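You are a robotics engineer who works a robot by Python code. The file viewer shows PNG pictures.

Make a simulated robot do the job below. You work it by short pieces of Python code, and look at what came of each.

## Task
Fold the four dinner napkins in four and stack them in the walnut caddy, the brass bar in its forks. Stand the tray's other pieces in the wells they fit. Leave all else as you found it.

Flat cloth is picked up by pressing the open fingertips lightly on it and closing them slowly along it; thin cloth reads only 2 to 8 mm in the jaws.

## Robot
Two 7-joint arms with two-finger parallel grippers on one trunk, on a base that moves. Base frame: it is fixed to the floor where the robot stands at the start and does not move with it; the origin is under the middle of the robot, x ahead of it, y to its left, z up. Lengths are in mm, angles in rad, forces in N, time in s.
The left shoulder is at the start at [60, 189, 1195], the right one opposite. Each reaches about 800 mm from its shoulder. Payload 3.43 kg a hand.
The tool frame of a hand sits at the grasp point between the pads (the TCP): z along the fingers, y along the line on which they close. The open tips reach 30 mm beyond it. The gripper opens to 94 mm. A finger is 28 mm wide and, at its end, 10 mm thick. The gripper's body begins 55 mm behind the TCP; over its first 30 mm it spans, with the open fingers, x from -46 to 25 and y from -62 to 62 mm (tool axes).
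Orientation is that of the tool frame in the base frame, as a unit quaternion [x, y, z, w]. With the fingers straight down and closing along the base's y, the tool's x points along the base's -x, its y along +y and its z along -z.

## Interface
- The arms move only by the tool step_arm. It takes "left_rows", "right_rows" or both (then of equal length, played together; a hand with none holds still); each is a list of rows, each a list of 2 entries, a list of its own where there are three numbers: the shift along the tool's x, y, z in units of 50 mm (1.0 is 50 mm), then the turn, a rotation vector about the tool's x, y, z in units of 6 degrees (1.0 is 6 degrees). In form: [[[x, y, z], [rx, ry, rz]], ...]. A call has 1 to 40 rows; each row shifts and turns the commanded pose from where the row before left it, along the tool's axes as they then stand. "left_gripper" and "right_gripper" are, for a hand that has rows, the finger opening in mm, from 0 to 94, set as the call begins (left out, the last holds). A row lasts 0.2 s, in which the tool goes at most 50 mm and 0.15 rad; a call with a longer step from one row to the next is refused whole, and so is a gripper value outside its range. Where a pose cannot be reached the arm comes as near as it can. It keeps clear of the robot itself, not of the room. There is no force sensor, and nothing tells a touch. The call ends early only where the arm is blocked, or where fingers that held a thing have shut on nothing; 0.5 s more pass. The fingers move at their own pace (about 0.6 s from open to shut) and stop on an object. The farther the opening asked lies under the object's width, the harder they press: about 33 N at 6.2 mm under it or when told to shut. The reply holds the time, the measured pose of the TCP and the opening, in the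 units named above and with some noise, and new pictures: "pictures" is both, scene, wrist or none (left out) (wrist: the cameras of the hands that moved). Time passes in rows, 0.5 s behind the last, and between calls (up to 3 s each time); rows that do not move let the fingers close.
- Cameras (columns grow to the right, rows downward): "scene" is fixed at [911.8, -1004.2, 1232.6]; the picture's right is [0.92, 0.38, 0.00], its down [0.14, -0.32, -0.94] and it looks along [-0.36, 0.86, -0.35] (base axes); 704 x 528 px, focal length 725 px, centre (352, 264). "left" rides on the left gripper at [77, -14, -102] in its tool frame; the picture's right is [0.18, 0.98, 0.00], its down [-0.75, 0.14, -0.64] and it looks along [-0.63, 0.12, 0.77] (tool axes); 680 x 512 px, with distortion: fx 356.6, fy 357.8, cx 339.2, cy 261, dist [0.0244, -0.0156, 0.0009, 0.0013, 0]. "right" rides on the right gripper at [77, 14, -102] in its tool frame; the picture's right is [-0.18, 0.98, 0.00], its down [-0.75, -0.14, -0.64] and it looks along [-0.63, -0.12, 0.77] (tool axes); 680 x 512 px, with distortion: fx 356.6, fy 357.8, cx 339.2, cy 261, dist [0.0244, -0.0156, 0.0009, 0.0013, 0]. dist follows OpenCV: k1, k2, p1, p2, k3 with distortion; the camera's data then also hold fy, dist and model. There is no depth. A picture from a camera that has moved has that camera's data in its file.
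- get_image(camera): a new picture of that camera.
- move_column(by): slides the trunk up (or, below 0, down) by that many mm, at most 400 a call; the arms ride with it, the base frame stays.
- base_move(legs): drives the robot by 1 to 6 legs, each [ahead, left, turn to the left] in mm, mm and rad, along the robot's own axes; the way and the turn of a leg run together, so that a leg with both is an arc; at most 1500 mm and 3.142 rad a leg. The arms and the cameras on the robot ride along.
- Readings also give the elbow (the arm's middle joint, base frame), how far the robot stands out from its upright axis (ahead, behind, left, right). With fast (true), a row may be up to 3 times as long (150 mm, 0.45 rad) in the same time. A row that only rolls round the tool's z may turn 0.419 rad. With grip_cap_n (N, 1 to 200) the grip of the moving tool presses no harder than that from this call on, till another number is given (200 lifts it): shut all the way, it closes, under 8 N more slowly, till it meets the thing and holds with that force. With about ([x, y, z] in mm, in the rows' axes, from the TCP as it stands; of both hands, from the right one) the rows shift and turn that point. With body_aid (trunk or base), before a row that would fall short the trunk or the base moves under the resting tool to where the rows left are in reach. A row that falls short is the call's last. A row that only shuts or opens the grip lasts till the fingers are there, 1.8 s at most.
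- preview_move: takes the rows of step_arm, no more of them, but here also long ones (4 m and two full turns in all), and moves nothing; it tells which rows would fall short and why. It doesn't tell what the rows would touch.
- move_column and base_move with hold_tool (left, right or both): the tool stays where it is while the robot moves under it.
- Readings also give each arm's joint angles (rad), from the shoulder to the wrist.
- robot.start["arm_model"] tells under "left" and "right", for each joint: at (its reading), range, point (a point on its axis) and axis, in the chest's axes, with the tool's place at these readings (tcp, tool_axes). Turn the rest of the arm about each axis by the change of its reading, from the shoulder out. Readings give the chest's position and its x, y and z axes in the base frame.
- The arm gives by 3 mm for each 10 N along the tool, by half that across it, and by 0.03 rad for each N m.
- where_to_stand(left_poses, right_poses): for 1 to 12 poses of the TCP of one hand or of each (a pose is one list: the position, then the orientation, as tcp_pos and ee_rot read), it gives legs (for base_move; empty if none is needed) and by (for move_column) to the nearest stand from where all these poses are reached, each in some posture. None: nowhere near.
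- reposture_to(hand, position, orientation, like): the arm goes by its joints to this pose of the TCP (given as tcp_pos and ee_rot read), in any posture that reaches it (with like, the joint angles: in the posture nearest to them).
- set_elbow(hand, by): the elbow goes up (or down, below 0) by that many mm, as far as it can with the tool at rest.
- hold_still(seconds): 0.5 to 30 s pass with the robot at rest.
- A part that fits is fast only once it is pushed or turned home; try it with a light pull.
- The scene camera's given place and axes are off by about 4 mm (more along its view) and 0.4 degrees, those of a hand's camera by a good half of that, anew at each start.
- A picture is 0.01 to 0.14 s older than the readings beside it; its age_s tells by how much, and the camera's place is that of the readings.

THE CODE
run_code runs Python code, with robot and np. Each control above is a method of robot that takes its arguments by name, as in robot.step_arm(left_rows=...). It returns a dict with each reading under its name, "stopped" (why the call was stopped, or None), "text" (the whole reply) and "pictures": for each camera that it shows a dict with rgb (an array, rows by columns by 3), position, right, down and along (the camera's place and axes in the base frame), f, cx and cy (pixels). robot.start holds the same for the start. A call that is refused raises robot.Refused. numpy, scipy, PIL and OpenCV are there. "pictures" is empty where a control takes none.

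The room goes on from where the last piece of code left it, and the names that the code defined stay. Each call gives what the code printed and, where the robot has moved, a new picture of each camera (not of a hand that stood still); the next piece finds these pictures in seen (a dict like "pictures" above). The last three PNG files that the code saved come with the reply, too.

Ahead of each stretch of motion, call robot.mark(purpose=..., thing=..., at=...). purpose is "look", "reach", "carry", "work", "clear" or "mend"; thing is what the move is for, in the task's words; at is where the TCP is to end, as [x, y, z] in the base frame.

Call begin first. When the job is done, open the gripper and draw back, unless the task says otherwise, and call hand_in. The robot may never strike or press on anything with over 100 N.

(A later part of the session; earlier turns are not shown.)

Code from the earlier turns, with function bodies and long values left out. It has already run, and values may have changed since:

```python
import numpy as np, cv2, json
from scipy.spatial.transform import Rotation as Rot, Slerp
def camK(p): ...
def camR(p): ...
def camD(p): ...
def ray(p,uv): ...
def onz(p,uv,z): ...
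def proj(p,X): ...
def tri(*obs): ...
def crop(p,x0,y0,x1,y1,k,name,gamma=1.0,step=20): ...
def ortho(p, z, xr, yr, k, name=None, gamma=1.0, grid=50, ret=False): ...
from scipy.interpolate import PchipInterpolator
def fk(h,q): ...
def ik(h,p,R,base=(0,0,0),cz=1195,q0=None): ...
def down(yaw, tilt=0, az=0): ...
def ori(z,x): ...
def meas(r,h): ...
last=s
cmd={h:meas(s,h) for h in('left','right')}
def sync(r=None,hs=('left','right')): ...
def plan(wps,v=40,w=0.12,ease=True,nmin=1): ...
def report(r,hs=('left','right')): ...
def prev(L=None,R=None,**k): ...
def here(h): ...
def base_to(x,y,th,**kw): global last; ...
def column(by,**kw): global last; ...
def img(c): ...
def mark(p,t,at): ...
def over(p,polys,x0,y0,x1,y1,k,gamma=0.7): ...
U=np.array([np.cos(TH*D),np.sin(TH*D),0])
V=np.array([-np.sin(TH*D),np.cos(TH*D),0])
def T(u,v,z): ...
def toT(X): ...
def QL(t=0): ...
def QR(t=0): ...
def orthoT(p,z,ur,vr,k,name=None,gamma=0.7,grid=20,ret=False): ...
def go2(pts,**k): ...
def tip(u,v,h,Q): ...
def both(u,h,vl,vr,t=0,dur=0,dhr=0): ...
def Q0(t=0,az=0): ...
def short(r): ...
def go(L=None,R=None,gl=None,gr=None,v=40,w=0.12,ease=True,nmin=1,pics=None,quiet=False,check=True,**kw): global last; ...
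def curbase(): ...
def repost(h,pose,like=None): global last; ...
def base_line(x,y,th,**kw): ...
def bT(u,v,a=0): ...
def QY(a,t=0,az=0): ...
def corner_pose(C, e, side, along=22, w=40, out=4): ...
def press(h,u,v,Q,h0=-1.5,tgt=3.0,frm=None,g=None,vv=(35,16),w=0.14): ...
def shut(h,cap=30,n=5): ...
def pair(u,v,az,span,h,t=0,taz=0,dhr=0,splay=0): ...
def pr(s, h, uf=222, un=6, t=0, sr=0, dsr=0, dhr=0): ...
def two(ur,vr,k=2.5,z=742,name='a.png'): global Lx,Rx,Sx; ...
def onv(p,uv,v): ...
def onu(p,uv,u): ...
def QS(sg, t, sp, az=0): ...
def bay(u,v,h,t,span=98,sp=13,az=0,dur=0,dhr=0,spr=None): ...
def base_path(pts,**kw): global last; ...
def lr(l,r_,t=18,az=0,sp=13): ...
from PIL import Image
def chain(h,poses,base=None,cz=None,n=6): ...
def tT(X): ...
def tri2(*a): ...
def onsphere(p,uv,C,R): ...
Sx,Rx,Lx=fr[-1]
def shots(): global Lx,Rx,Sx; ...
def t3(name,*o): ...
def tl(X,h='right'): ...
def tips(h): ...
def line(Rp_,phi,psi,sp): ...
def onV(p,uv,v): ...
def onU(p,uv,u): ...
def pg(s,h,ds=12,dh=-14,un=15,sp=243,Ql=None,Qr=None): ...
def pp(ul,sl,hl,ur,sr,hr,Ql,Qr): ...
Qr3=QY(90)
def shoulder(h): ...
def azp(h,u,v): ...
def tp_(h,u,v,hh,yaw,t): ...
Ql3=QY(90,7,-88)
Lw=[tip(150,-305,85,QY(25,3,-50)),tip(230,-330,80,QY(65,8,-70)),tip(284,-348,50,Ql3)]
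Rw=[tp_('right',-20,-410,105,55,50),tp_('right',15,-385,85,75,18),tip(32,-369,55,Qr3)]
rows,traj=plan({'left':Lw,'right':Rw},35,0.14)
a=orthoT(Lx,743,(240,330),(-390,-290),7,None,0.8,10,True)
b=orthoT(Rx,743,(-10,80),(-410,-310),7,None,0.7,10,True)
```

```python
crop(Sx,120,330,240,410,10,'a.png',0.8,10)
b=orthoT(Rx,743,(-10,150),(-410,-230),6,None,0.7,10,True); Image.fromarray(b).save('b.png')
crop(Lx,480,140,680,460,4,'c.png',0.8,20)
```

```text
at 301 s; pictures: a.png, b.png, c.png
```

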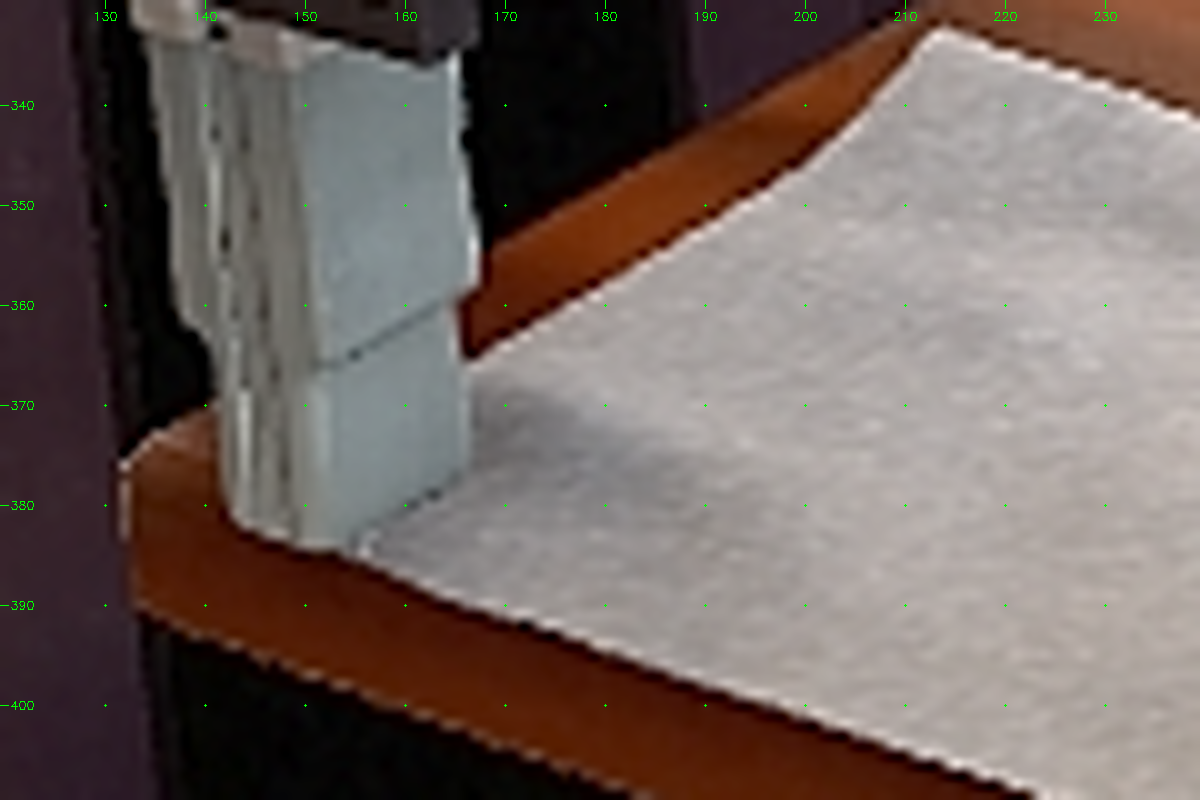

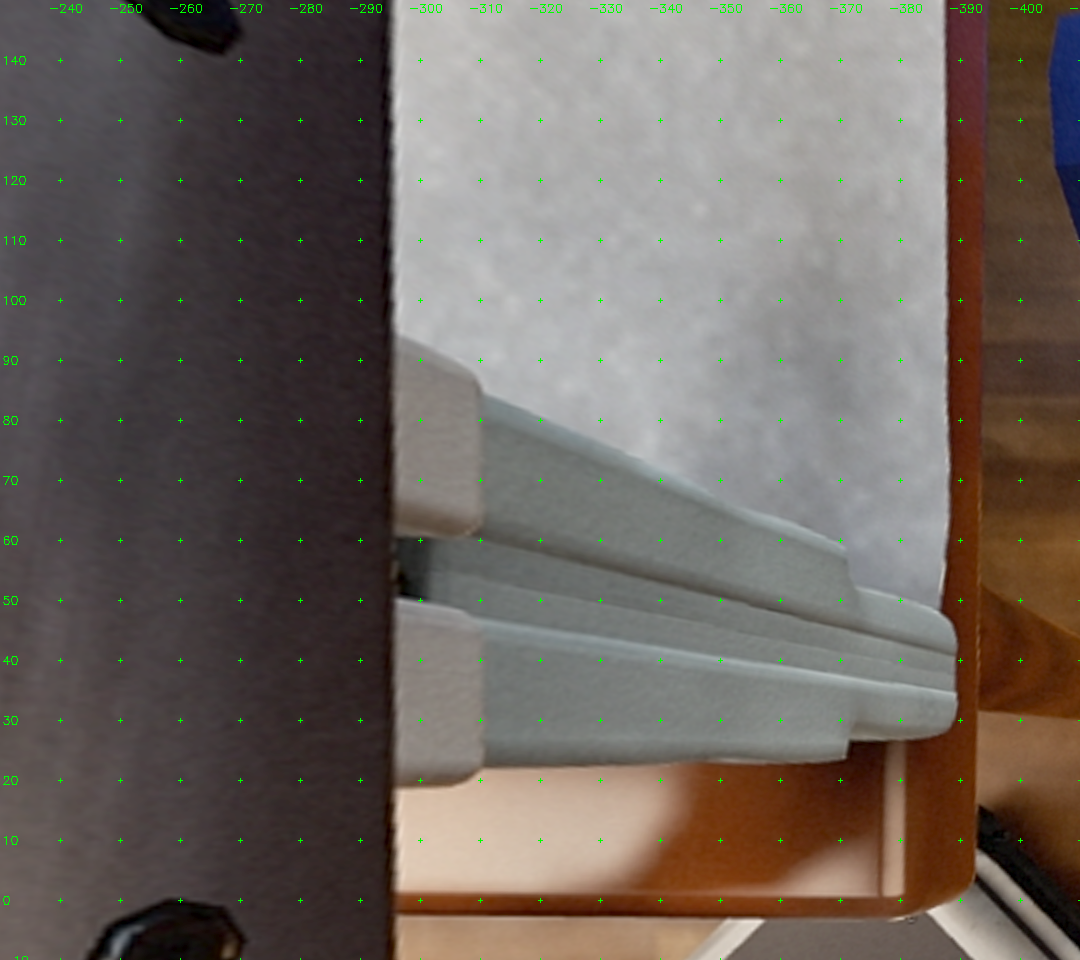

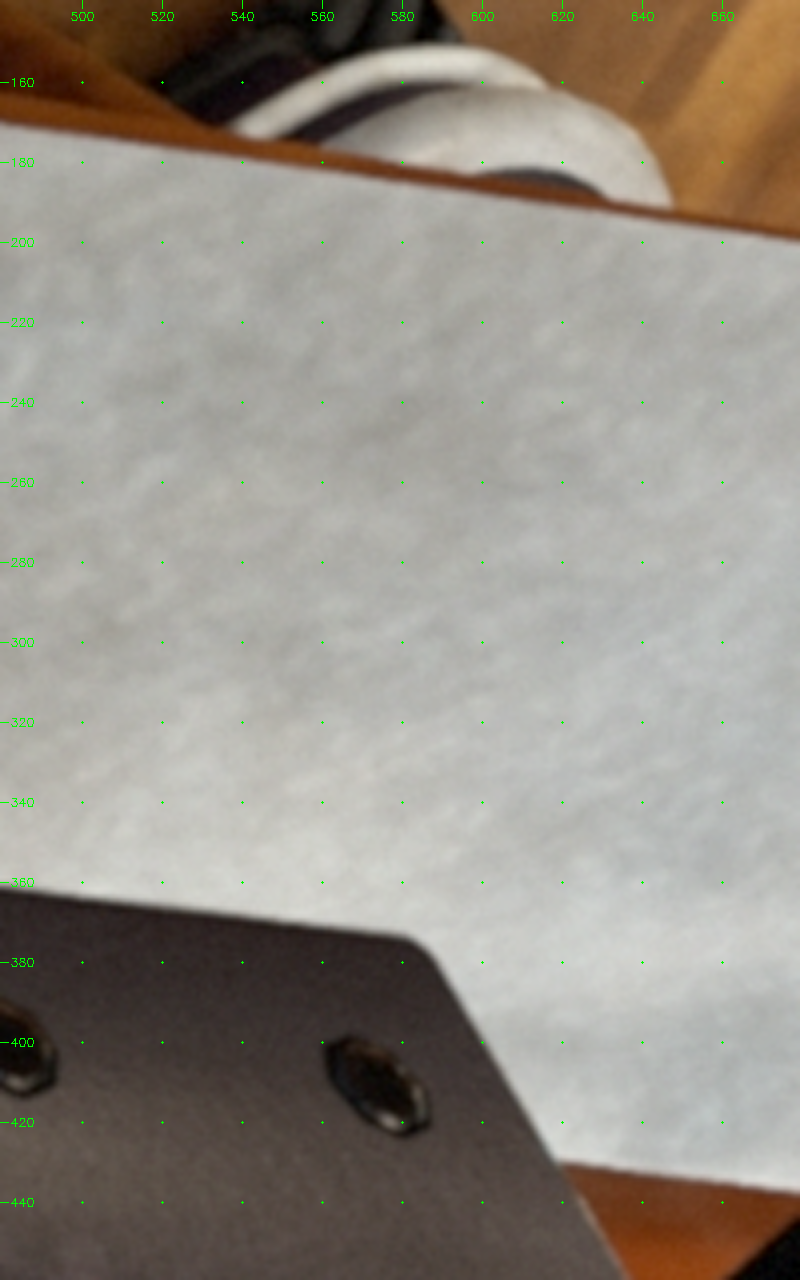

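```python
mark('mend','grey napkin',tip(35,-373,0,Qr3)[0])
r=go2([(tip(280,-350,14,Ql3),tip(35,-373,9,Qr3))],v=14,quiet=True)
r=go2([(tip(268,-348,22,Ql3),tip(35,-372,9,Qr3))],gr=30,nmin=2,v=14,quiet=True)
shots()
b=orthoT(Rx,743,(-10,100),(-410,-300),6,None,0.7,10,True); Image.fromarray(b).save('b.png')
```

```text
at 303 s; pictures: scene, right, left, b.png
```

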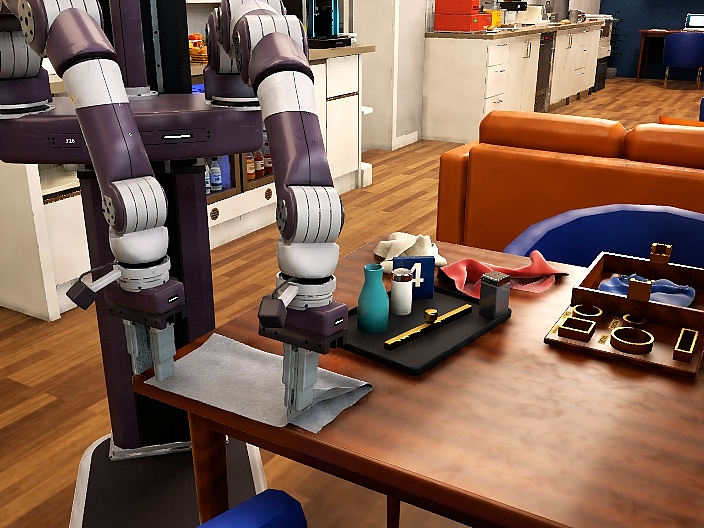

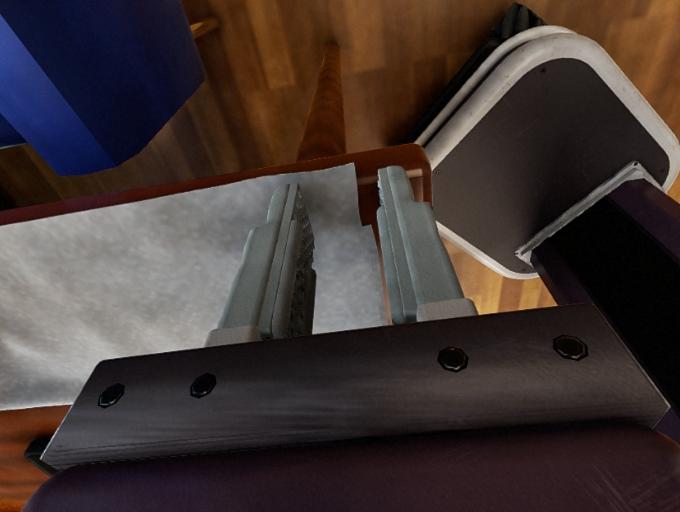

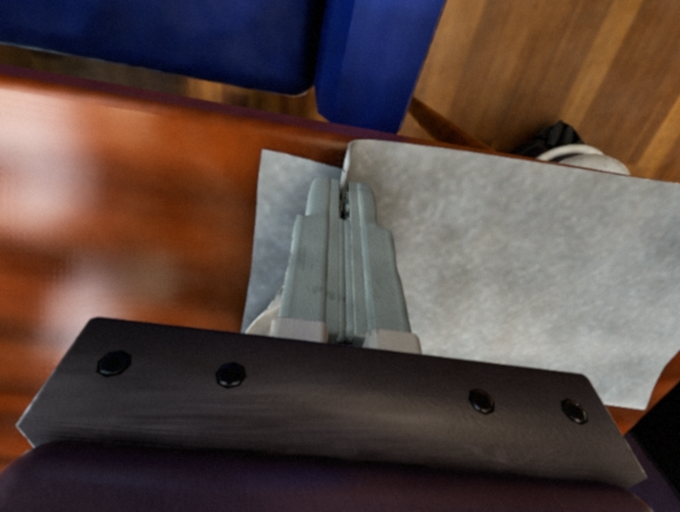

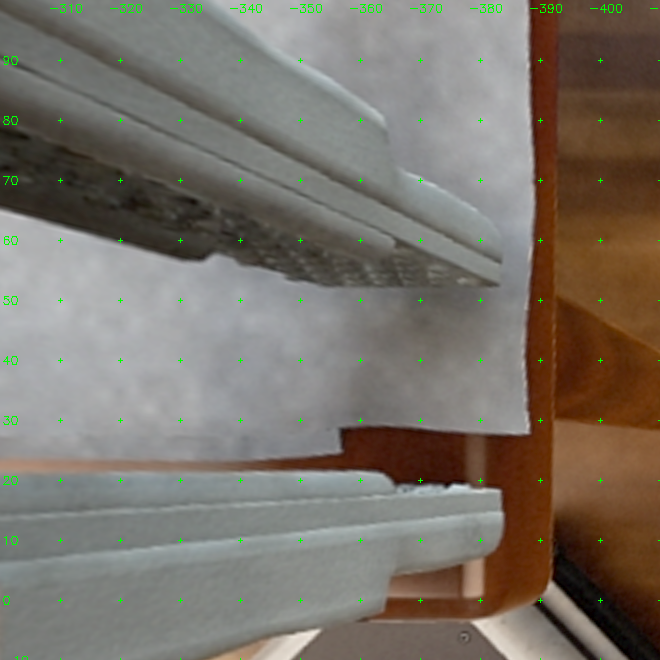

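```python
r=go(R=[tip(36.5,-374,-3.0,Qr3)],v=12)
r=shut('right',20,5)
shots()
crop(Rx,260,100,440,240,5,'b.png',0.8,10)
```

```text
right pos [ 334.7 -316.9  771.4] err [ 1.6 -0.4  3.4] aerr 0.006 grip 30.0 q [-0.443, 0.967, 0.738, 0.883, 0.0, 0.546, -1.92]
right pos [ 336.  -317.4  771.3] err [ 2.9 -0.9  3.3] aerr 0.003 grip 1.9 q [-0.445, 0.972, 0.731, 0.88, -0.003, 0.555, -1.915]
at 306 s; pictures: scene, right, b.png
```

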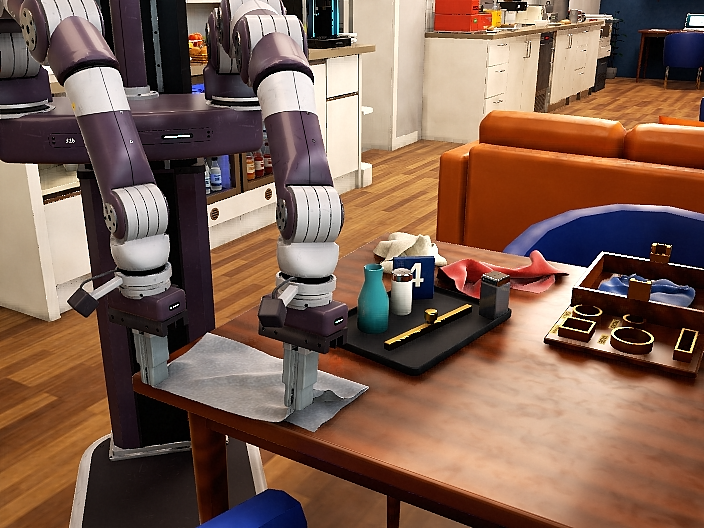

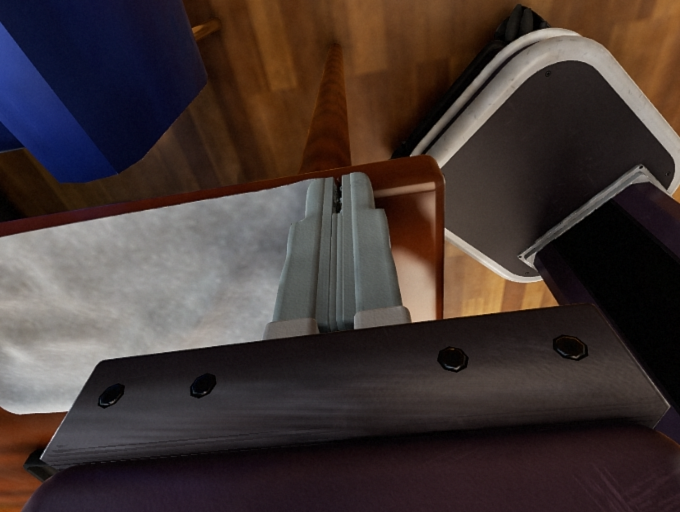

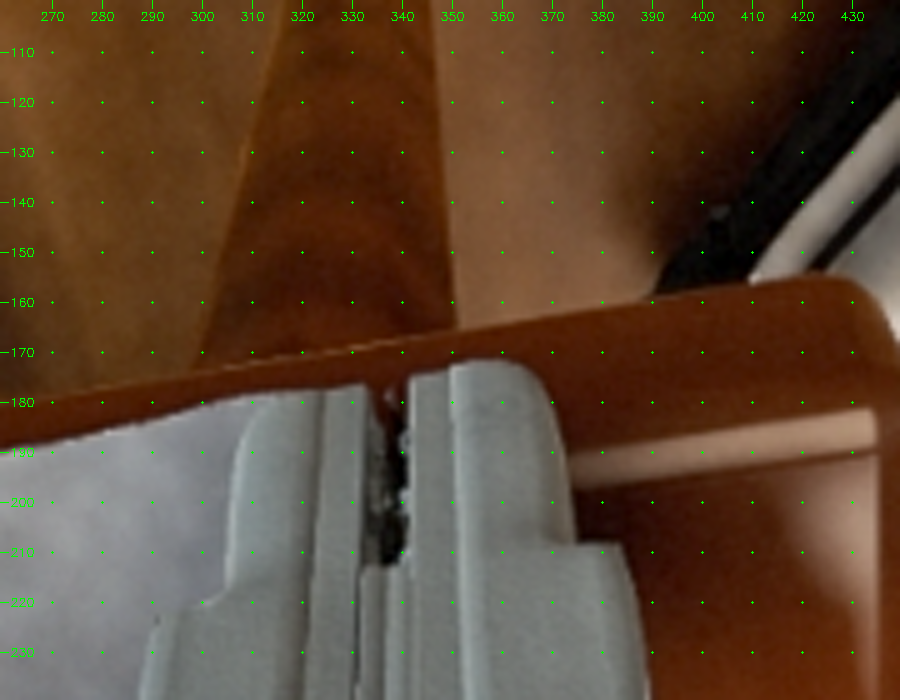

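```python
Ql4=QY(90,12,-70)
pts=[pp(270,335,52,35,356,55,Ql3,Qr3),pp(272,295,98,33,312,108,Ql4,Qr3),pp(272,246,124,32,254,140,Ql4,Qr3)]
mark('mend','grey napkin',pts[-1][1][0])
r=go2(pts,v=24,w=0.12)
shots()
crop(Sx,100,240,400,440,4,'a.png',0.8,20)
```

```text
left pos [ 582.  -214.8  893.3] err [-0.5  0.9 -1. ] aerr 0.006 grip 2.2 q [0.213, 0.737, 0.436, 1.358, 0.286, 0.461, 1.901]
right pos [ 346.6 -196.8  910.5] err [ 1.6  0.2 -0.5] aerr 0.006 grip 1.9 q [-0.712, 0.449, 0.819, 1.208, -0.007, 0.67, -1.642]
at 308 s; pictures: scene, right, left, a.png
```

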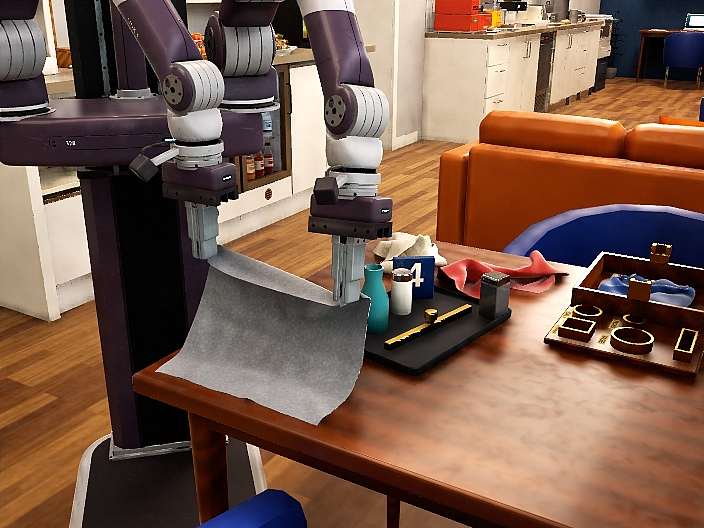

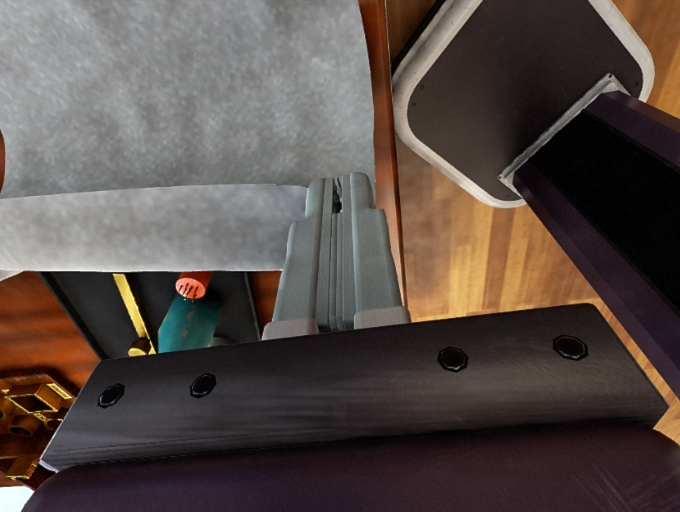

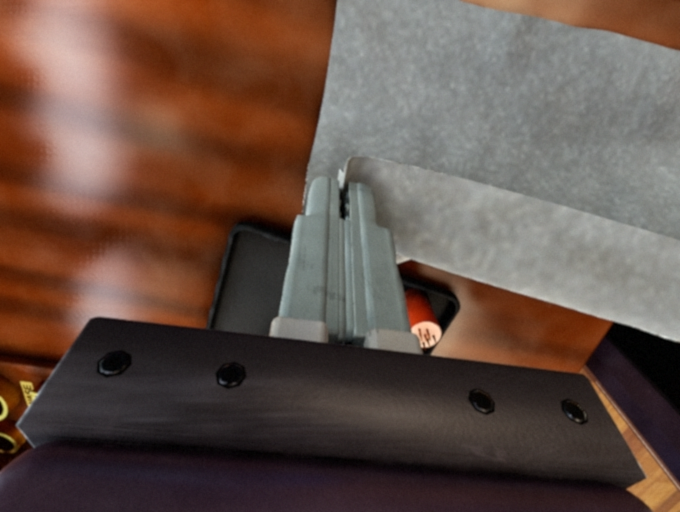

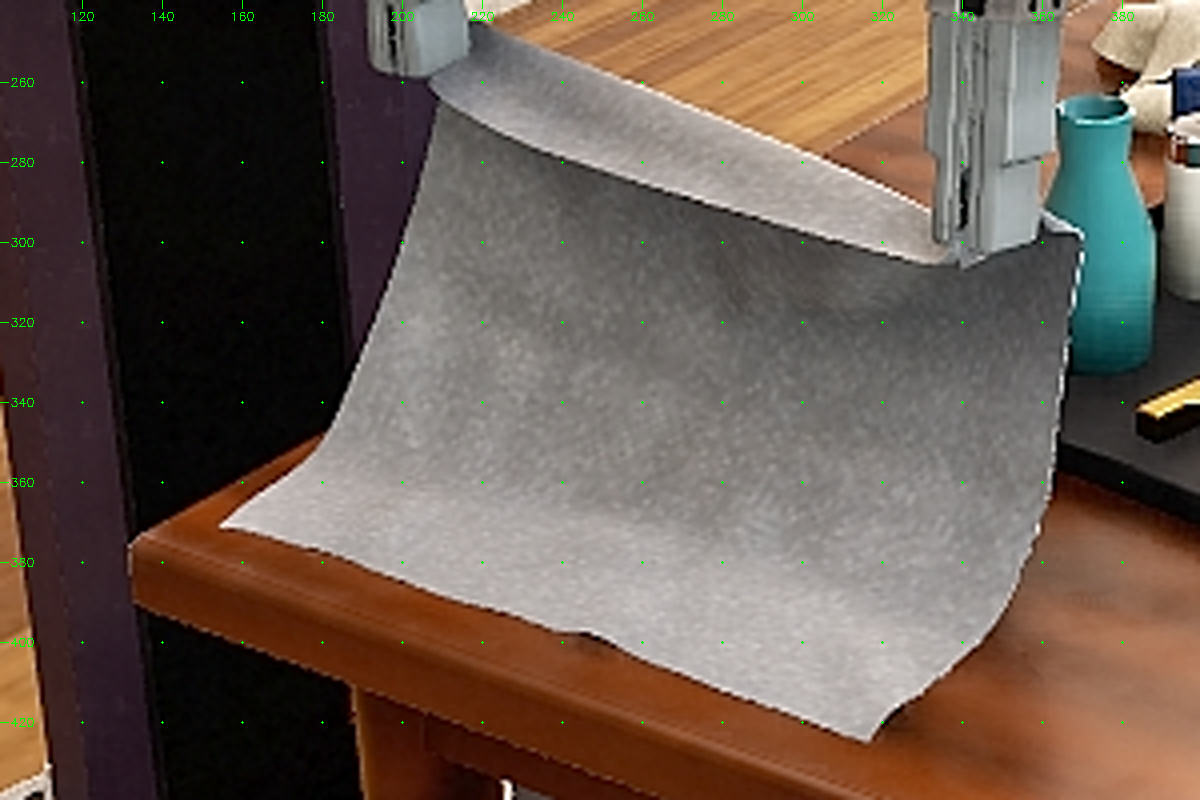

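```python
pts=[pp(272,236,84,32,242,88,Ql4,Qr3),pp(273,272,76,32,280,80,Ql4,Qr3),pp(274,306,50,32,314,52,Ql4,Qr3)]
mark('work','grey napkin',pts[-1][1][0])
r=go2(pts,v=[18,20,18],w=0.12)
shots()
crop(Sx,100,290,400,450,4,'a.png',0.8,20)
a=orthoT(Lx,743,(200,330),(-390,-200),4,None,0.8,10,True);b=orthoT(Rx,743,(-10,120),(-400,-210),4,None,0.7,10,True)
Image.fromarray(np.hstack([a,b])).save('b.png')
```

```text
left pos [ 575.5 -274.4  820.3] err [-0.8  1.1 -0. ] aerr 0.004 grip 2.2 q [0.112, 1.044, 0.363, 1.108, 0.25, 0.457, 2.033]
right pos [ 338.8 -256.4  822.7] err [ 2.   0.  -0.3] aerr 0.006 grip 1.9 q [-0.572, 0.712, 0.82, 1.059, -0.007, 0.55, -1.782]
at 311 s; pictures: scene, right, left, a.png, b.png
```

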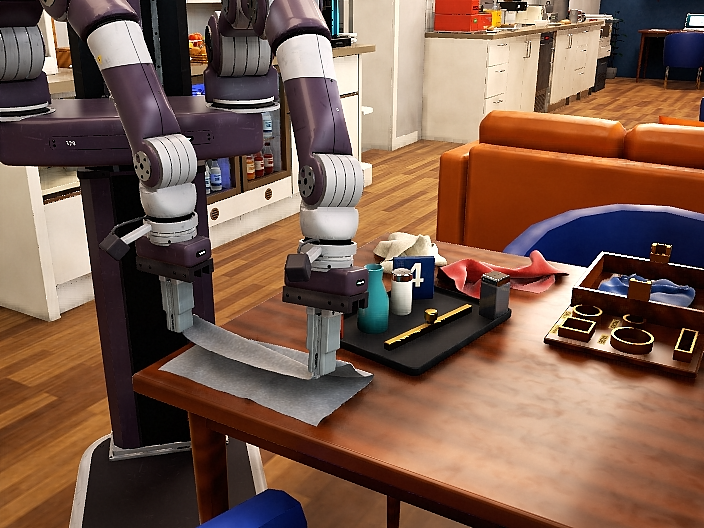

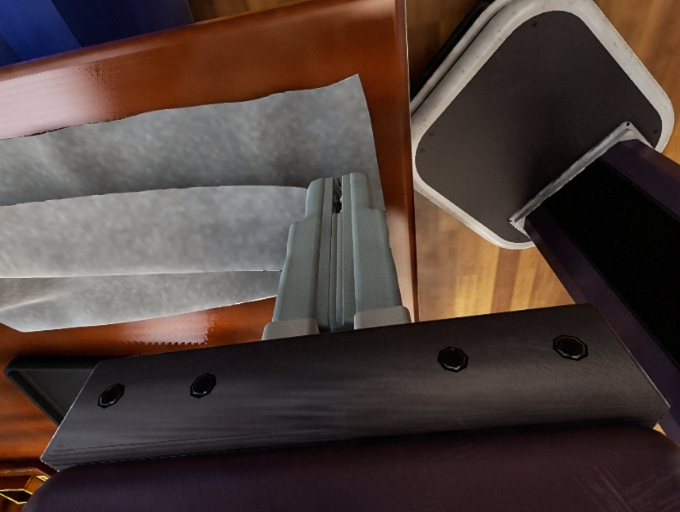

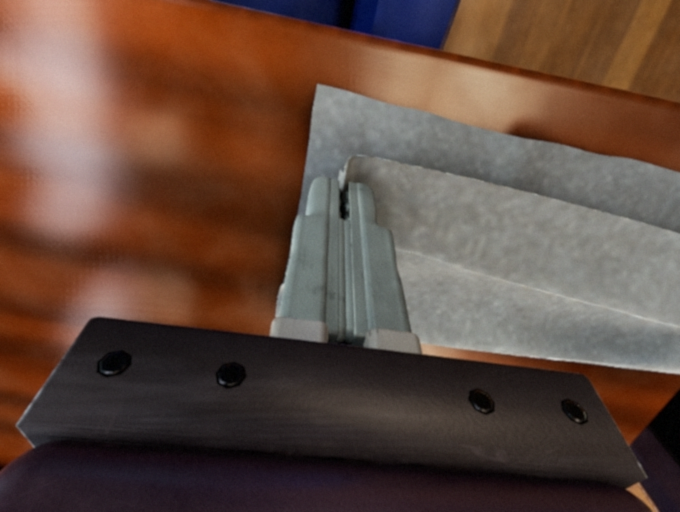

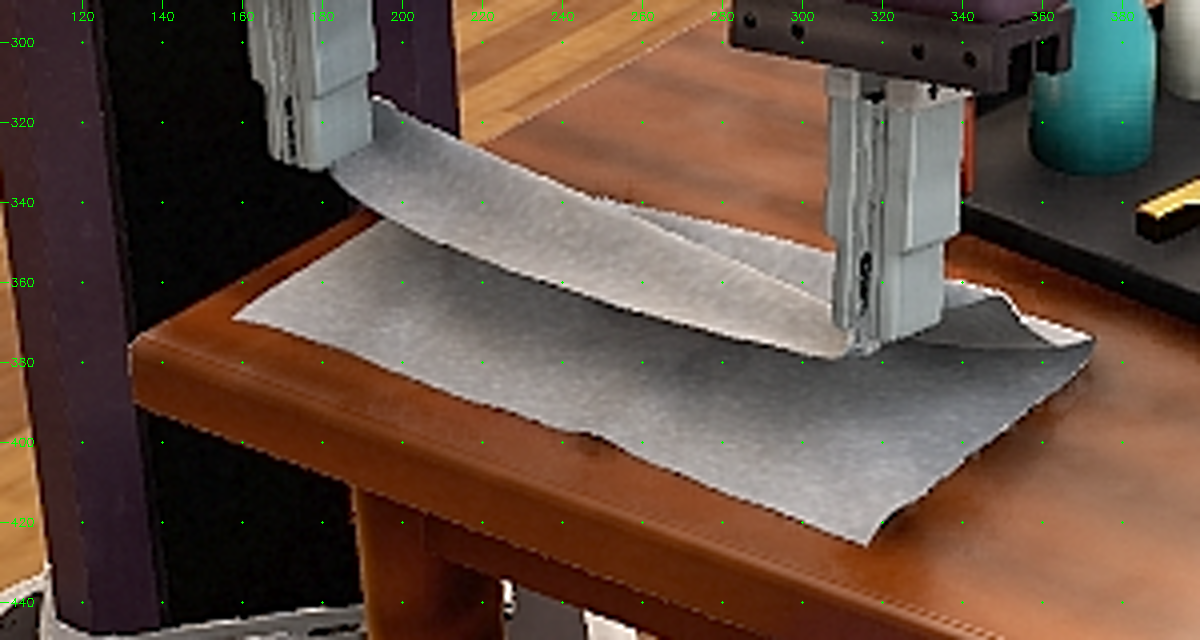

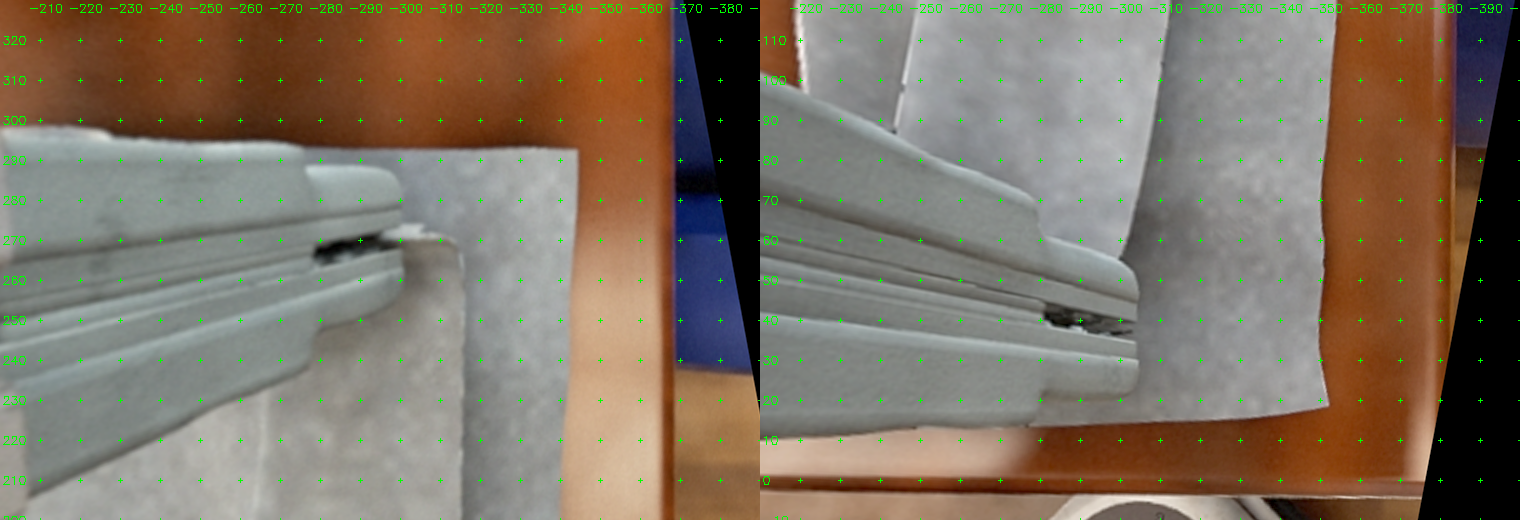

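```python
r=go2([pp(276,324,19,31,336,18,Ql4,Qr3)],v=14,quiet=True)
mark('clear','grey napkin',tip(31,-336,50,Qr3)[0])
go2([(cmd['left'],cmd['right'])],gl=22,gr=22,nmin=1,ease=False,check=False,quiet=True)
r=go2([(tip(274,-320,52,Ql4),tip(33,-332,45,Qr3)),(tip(235,-250,110,QY(30,12,-42)),tip(58,-288,45,Qr3))],v=[22,35],w=0.14)
shots()
crop(Sx,100,290,400,450,4,'a.png',0.8,20)
a=orthoT(Sx,743,(-20,320),(-390,-190),3,None,0.8,20,True);b=orthoT(Rx,743,(-20,320),(-390,-190),3,None,0.7,20,True);c=orthoT(Lx,743,(-20,320),(-390,-190),3,None,0.7,20,True)
Image.fromarray(np.hstack([a,b,c])).save('b.png')
```

```text
left pos [ 542.4 -215.1  879.7] err [-0.2  0.9 -0.6] aerr 0.004 grip 22.2 q [0.103, 0.649, 0.532, 1.471, 0.044, 0.276, 1.171]
right pos [ 367.1 -234.2  815.4] err [ 1.   0.  -0.6] aerr 0.006 grip 21.8 q [-0.641, 0.81, 0.754, 0.981, -0.009, 0.6, -1.714]
at 315 s; pictures: scene, right, left, a.png, b.png
```

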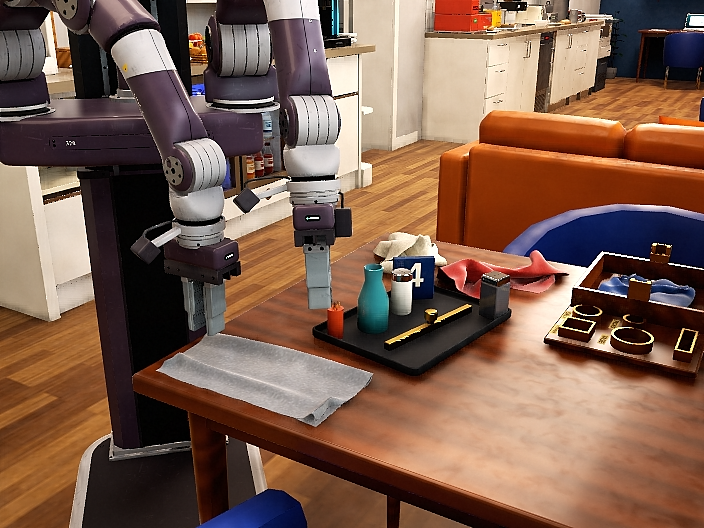

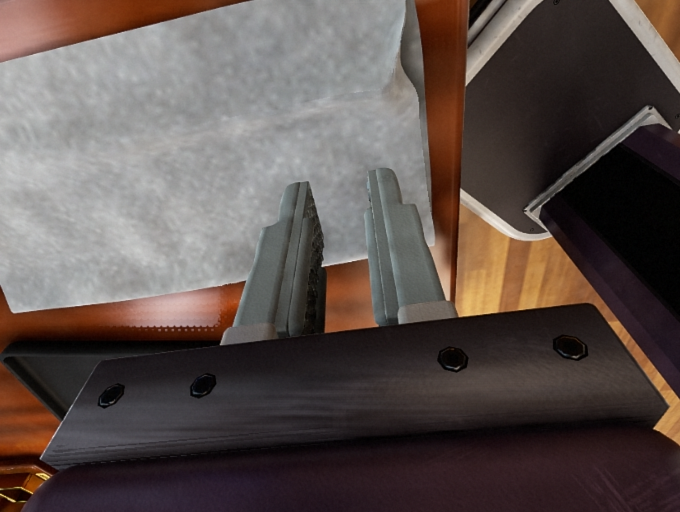

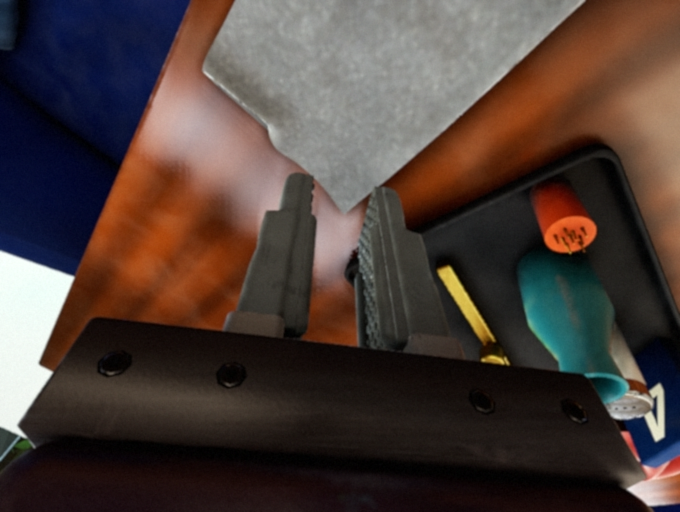

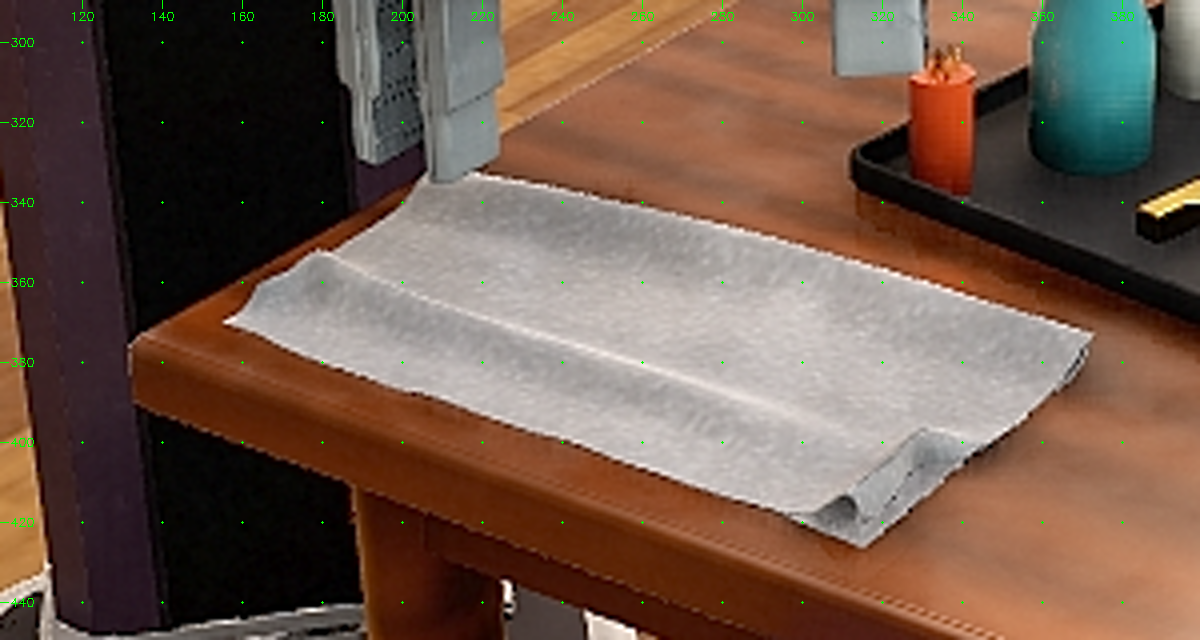

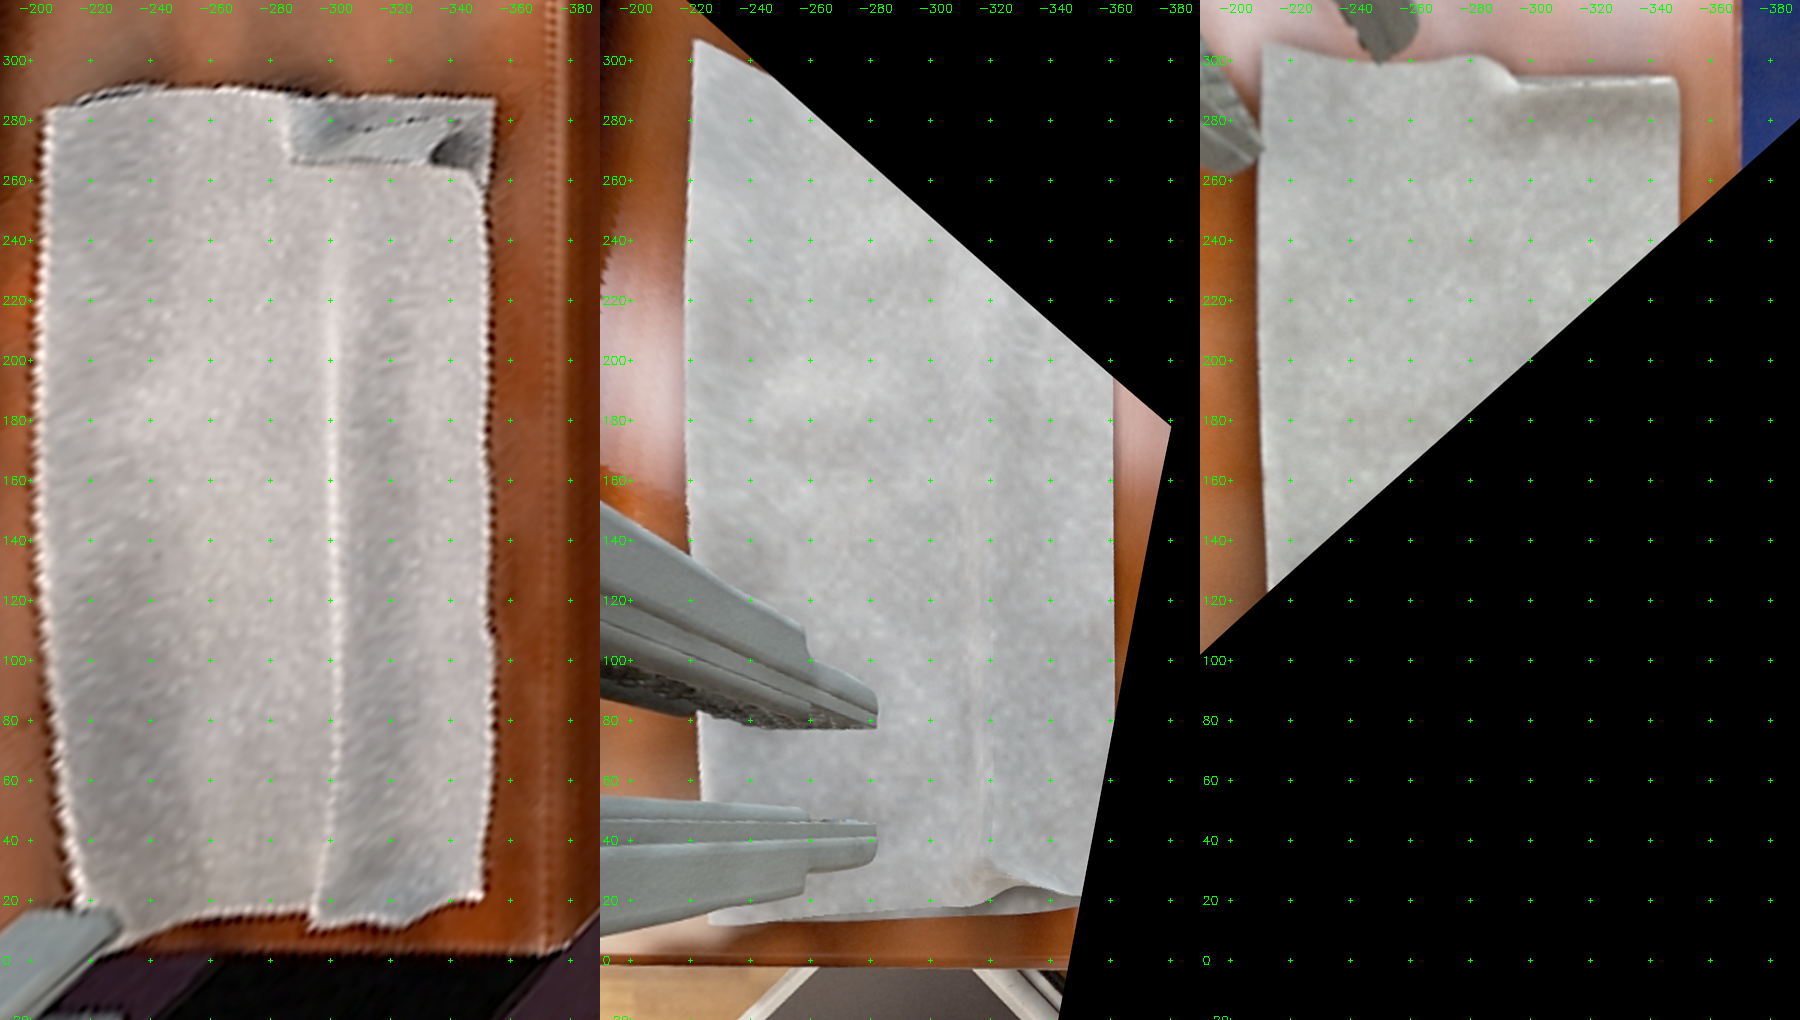

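```python
mark('work','grey napkin',tip(27,-292,0,Qr3)[0])
r=go(R=[tip(70,-292,18,Qr3),tip(70,-292,-1.0,Qr3)],v=[25,14])
r=go(R=[tip(27,-292,-1.0,Qr3)],v=14,quiet=True)
for b in[(-560,-290,0),(-520,-200,-10),(-500,-150,-15),(-480,-100,-22),(-560,-150,-15)]:
    print(b,ik('left',*tip(-8,-234,12,QS(1,88,13)),base=bT(*b),cz=1147,q0=[0,1,0.6,1.5,0,-1.3,-1.5]),ik('right',*tip(-8,-341,12,QS(-1,88,13)),base=bT(*b),cz=1147,q0=[0,1,0.6,1.5,0,-1.3,1.5]))
```

```text
right pos [ 378.9 -240.1  771.9] err [ 1.4 -0.3  1.9] aerr 0.006 grip 21.8 q [-0.635, 1.002, 0.691, 0.85, -0.009, 0.6, -1.719]
(-560, -290, 0) (0.0, [-0.29, 1.56, 0.59, 1.11, 0.07, -1.65, -1.56]) (0.0, [-0.31, 1.57, 0.56, 1.13, 0.08, -1.65, -1.55])
(-520, -200, -10) (0.0, [-0.51, 1.54, 0.65, 1.15, 0.46, -1.71, -1.47]) (0.0, [-0.18, 1.51, 0.72, 1.06, -0.22, -1.68, -1.59])
(-500, -150, -15) (0.0, [-0.64, 1.54, 0.64, 1.15, 0.68, -1.68, -1.45]) (0.0, [-0.08, 1.48, 0.79, 0.99, -0.41, -1.64, -1.61])
(-480, -100, -22) (0.0, [-0.72, 1.55, 0.61, 1.14, 0.88, -1.64, -1.44]) (62.7, [-0.09, 1.08, 1.63, 0.06, 2.54, 0.93, 1.79])
(-560, -150, -15) (0.0, [-0.48, 1.58, 0.54, 1.08, 0.51, -1.59, -1.53]) (0.0, [-0.12, 1.57, 0.61, 0.9, -0.37, -1.48, -1.54])
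at 318 s; pictures: scene, right
```

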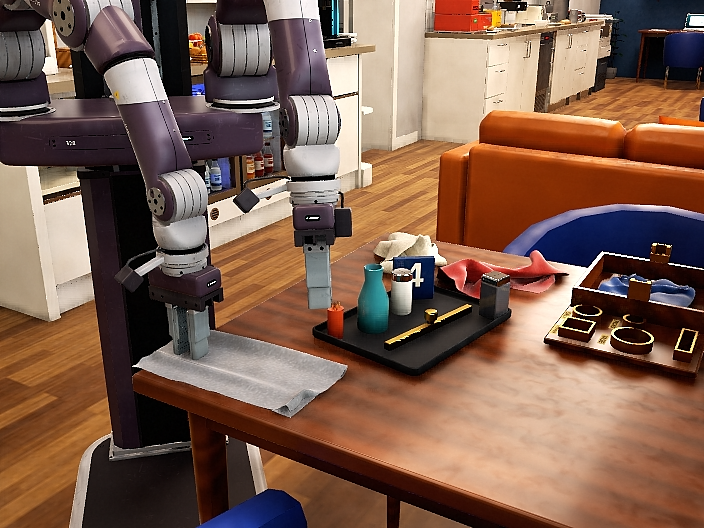

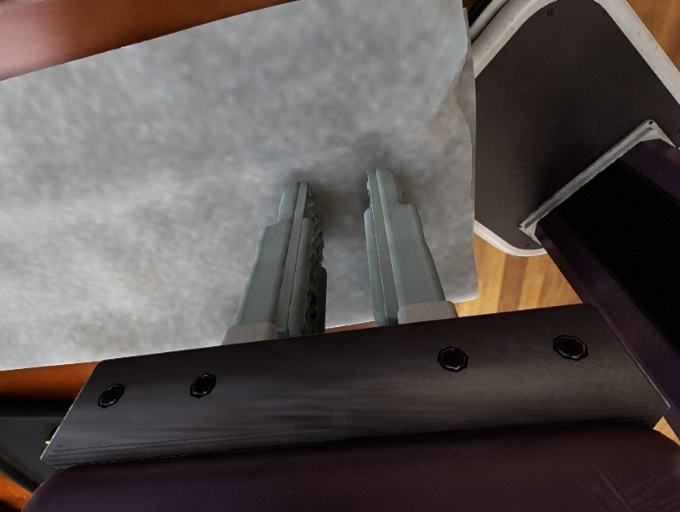

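```python
Lw=[tp_('left',215,-255,125,10,13),tp_('left',160,-285,150,-50,24),tp_('left',105,-320,160,-105,56),tip(64,-330,150,QS(1,88,13,-35))]
Rw=[tip(26,-296,30,Qr3),tp_('right',12,-365,95,80,12),tp_('right',0,-410,140,68,50),tip(-5,-427,150,QS(-1,88,13,-35))]
chain('left',Lw,n=10);chain('right',Rw,n=10)
mark('reach','grey napkin',tip(-8,-341,12,QS(-1,88,13))[0])
r=go(L=Lw,R=Rw,gl=40,gr=40,v=[25,40,40,40],w=0.14)
base_path([bT(-520,-200,-10)])
```

```text
left 0.0 [0.05, 0.59, 0.53, 1.54, -0.0, 0.25, 0.91]
left 0.0 [-0.08, 0.27, 0.87, 1.59, -0.55, 0.0, 0.55]
left 22.1 [-0.35, -0.15, 1.63, 1.39, -2.83, 0.7, 2.16]
left 91.4 [-0.58, 0.05, 1.63, 1.25, -2.53, 0.93, 1.44]
right 0.0 [-0.6, 0.75, 0.83, 1.08, 0.0, 0.48, -1.76]
right 0.0 [-0.43, 0.42, 0.95, 1.31, 0.0, 0.25, -1.75]
right 0.0 [-0.33, 0.12, 1.32, 1.56, -0.0, -0.72, -1.65]
right 0.0 [-0.16, 0.54, 1.61, 1.08, -0.25, -1.62, -1.58]
Traceback (most recent call last):
  File "code138", line 5, in <module>
    r=go(L=Lw,R=Rw,gl=40,gr=40,v=[25,40,40,40],w=0.14)
  File "code29", line 11, in go
    if sh: raise RuntimeError('preview (not moved, %d rows): '%N+str(sh))
           ^^^^^^^^^^^^^^^^^^^^^^^^^^^^^^^^^^^^^^^^^^^^^^^^^^^^^^^^^^^^^^
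RuntimeError: preview (not moved, 26 rows): ['left hand would fall short: row 14, 17, 18, 23, 24, 25, 26 (row 14: joint 3 at its end (1 is at the shoulder); short by 7.0 mm and 0.122 rad; the last pose is in reach with the trunk moved by 50.0 mm; with body_aid the robot looks for a place from which the rows are in reach)']
at 318 s; pictures: scene
```

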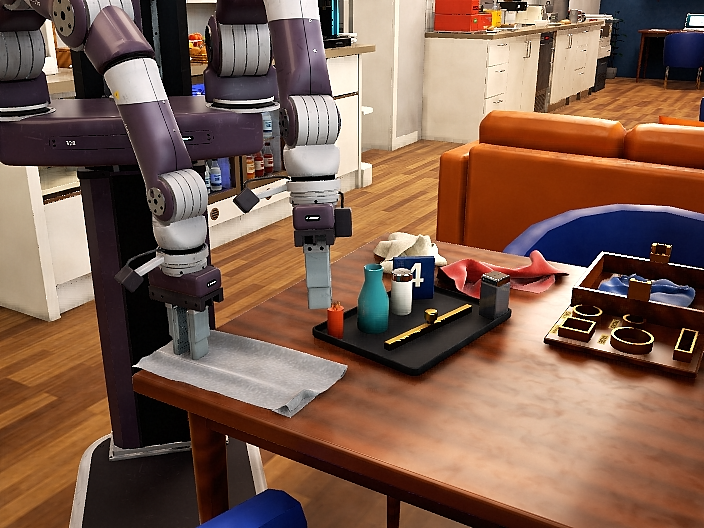

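```python
def par(h,pose,ynear=None):
    p,Q=pose; x=tT(p+Q.apply([0,0,30])); z=Q.apply([0,0,1])
    t=np.degrees(np.arccos(np.clip(-z[2],-1,1))); a0=azp(h,x[0],x[1])
    az=np.degrees(np.arctan2(z@V,z@U)) if t>1.5 else a0
    Y=QY(0,t,az).inv()*Q; yaw=-np.degrees(Y.as_rotvec()[2])
    if ynear is not None: yaw+=360*np.round((ynear-yaw)/360)
    return [x[0],x[1],x[2],yaw,t,(az-a0+180)%360-180]
def dense(h,keys,n=5,y0=None):
    k=np.array([par(h,cmd[h],y0 if y0 is not None else keys[0][3])]+[list(a) for a in keys],float)
    f=PchipInterpolator(np.arange(len(k)),k); out=[]
    for s in np.linspace(0,len(k)-1,n*(len(k)-1)+1)[1:]:
        u,v,hh,yaw,t,d=f(s); out.append(tip(u,v,hh,QY(yaw,t,azp(h,u,v)+d)))
    return out
def chainq(h,poses,every=5,base=None,cz=None):
    base=base or last['robot x, y, heading']; cz=cz or last['chest position'][2]; q=last[h+'_joint angles']
    for i,(p,Q) in enumerate(poses):
        e,q=ik(h,p,Q,base=base,cz=cz,q0=q)
        if (i+1)%every==0 or e>1: print(h,i,e,q)
fl=par('left',tip(85,-345,130,QS(1,88,13,-35)),-130); fr_=par('right',tip(16,-442,130,QS(-1,88,13,-35)),70)
print(np.round(fl),np.round(fr_),np.round(par('left',cmd['left'])),np.round(par('right',cmd['right'])))
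Lw=dense('left',[(220,-255,115,10,14,0),(175,-300,125,-55,28,0),(125,-335,130,-110,58,2),fl])
Rw=dense('right',[(26,-296,30,90,0,0),(18,-370,90,82,12,0),(16,-425,125,72,50,0),fr_])
chainq('left',Lw);chainq('right',Rw)
rows,traj=plan({'left':Lw,'right':Rw},40,0.14)
print(len(rows['left']),robot.preview_move(left_rows=rows['left'],right_rows=rows['right'])['text'])
```

```text
[  85. -345.  130. -138.   88.   14.] [  16. -442.  130.   68.   88.    7.] [ 235. -250.  110.   30.   12.   -2.] [  27. -292.   -1.   90.    0.    0.]
left 4 0.0 [0.06, 0.61, 0.56, 1.52, -0.0, 0.21, 0.9]
left 9 0.0 [-0.08, 0.49, 0.68, 1.67, 0.0, -0.18, -0.09]
left 14 0.0 [-0.24, 0.51, 0.99, 1.7, 0.06, -1.06, -0.95]
left 19 0.0 [-0.56, 0.88, 1.14, 1.34, 0.52, -1.73, -1.46]
right 4 0.0 [-0.6, 0.75, 0.84, 1.07, 0.0, 0.49, -1.76]
right 9 0.0 [-0.43, 0.45, 0.95, 1.26, 0.0, 0.27, -1.79]
right 14 0.0 [-0.31, 0.22, 1.31, 1.44, -0.0, -0.7, -1.73]
right 19 0.0 [-0.16, 0.69, 1.52, 0.97, -0.25, -1.57, -1.57]
26 every row is in reach
at 318 s; pictures: scene
```

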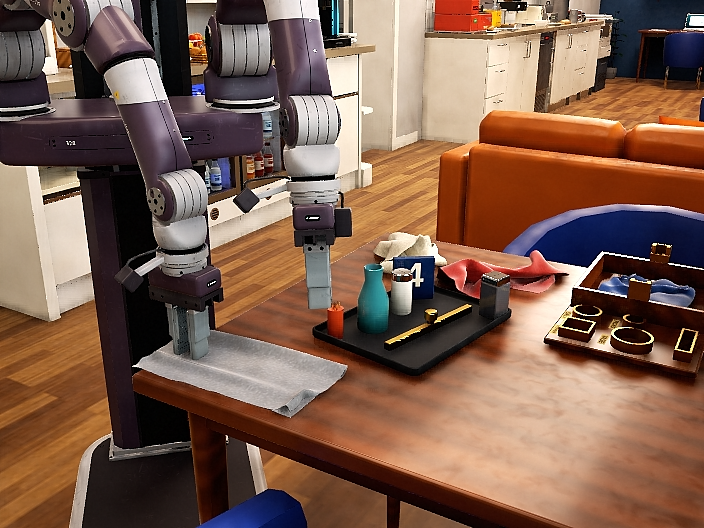

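```python
mark('reach','grey napkin',tip(-8,-341,12,QS(-1,88,13))[0])
r=go(L=Lw,R=Rw,gl=40,gr=40,v=40,w=0.14)
base_path([bT(-535,-200,-10)])
print(tips('left'),tips('right'))
```

```text
left pos [ 368.3 -269.   871.2] err [ 0.   0.6 -0.8] aerr 0.004 grip 40.3 q [-0.55, 0.864, 1.129, 1.388, 0.51, -1.744, -1.445]
right pos [ 279.4 -366.5  871.9] err [ 1.9 -0.4 -0.1] aerr 0.005 grip 39.6 q [-0.18, 0.649, 1.525, 0.997, -0.227, -1.566, -1.574]
base [-539.7 -201.3] -10.4 None L [ -78.6 -218.5  871.5] R [ -78.  -350.1  872. ]
[ -49.4 -225.2  129.5] [ -48.8 -343.4  130. ]
at 327 s; pictures: scene, right, left
```

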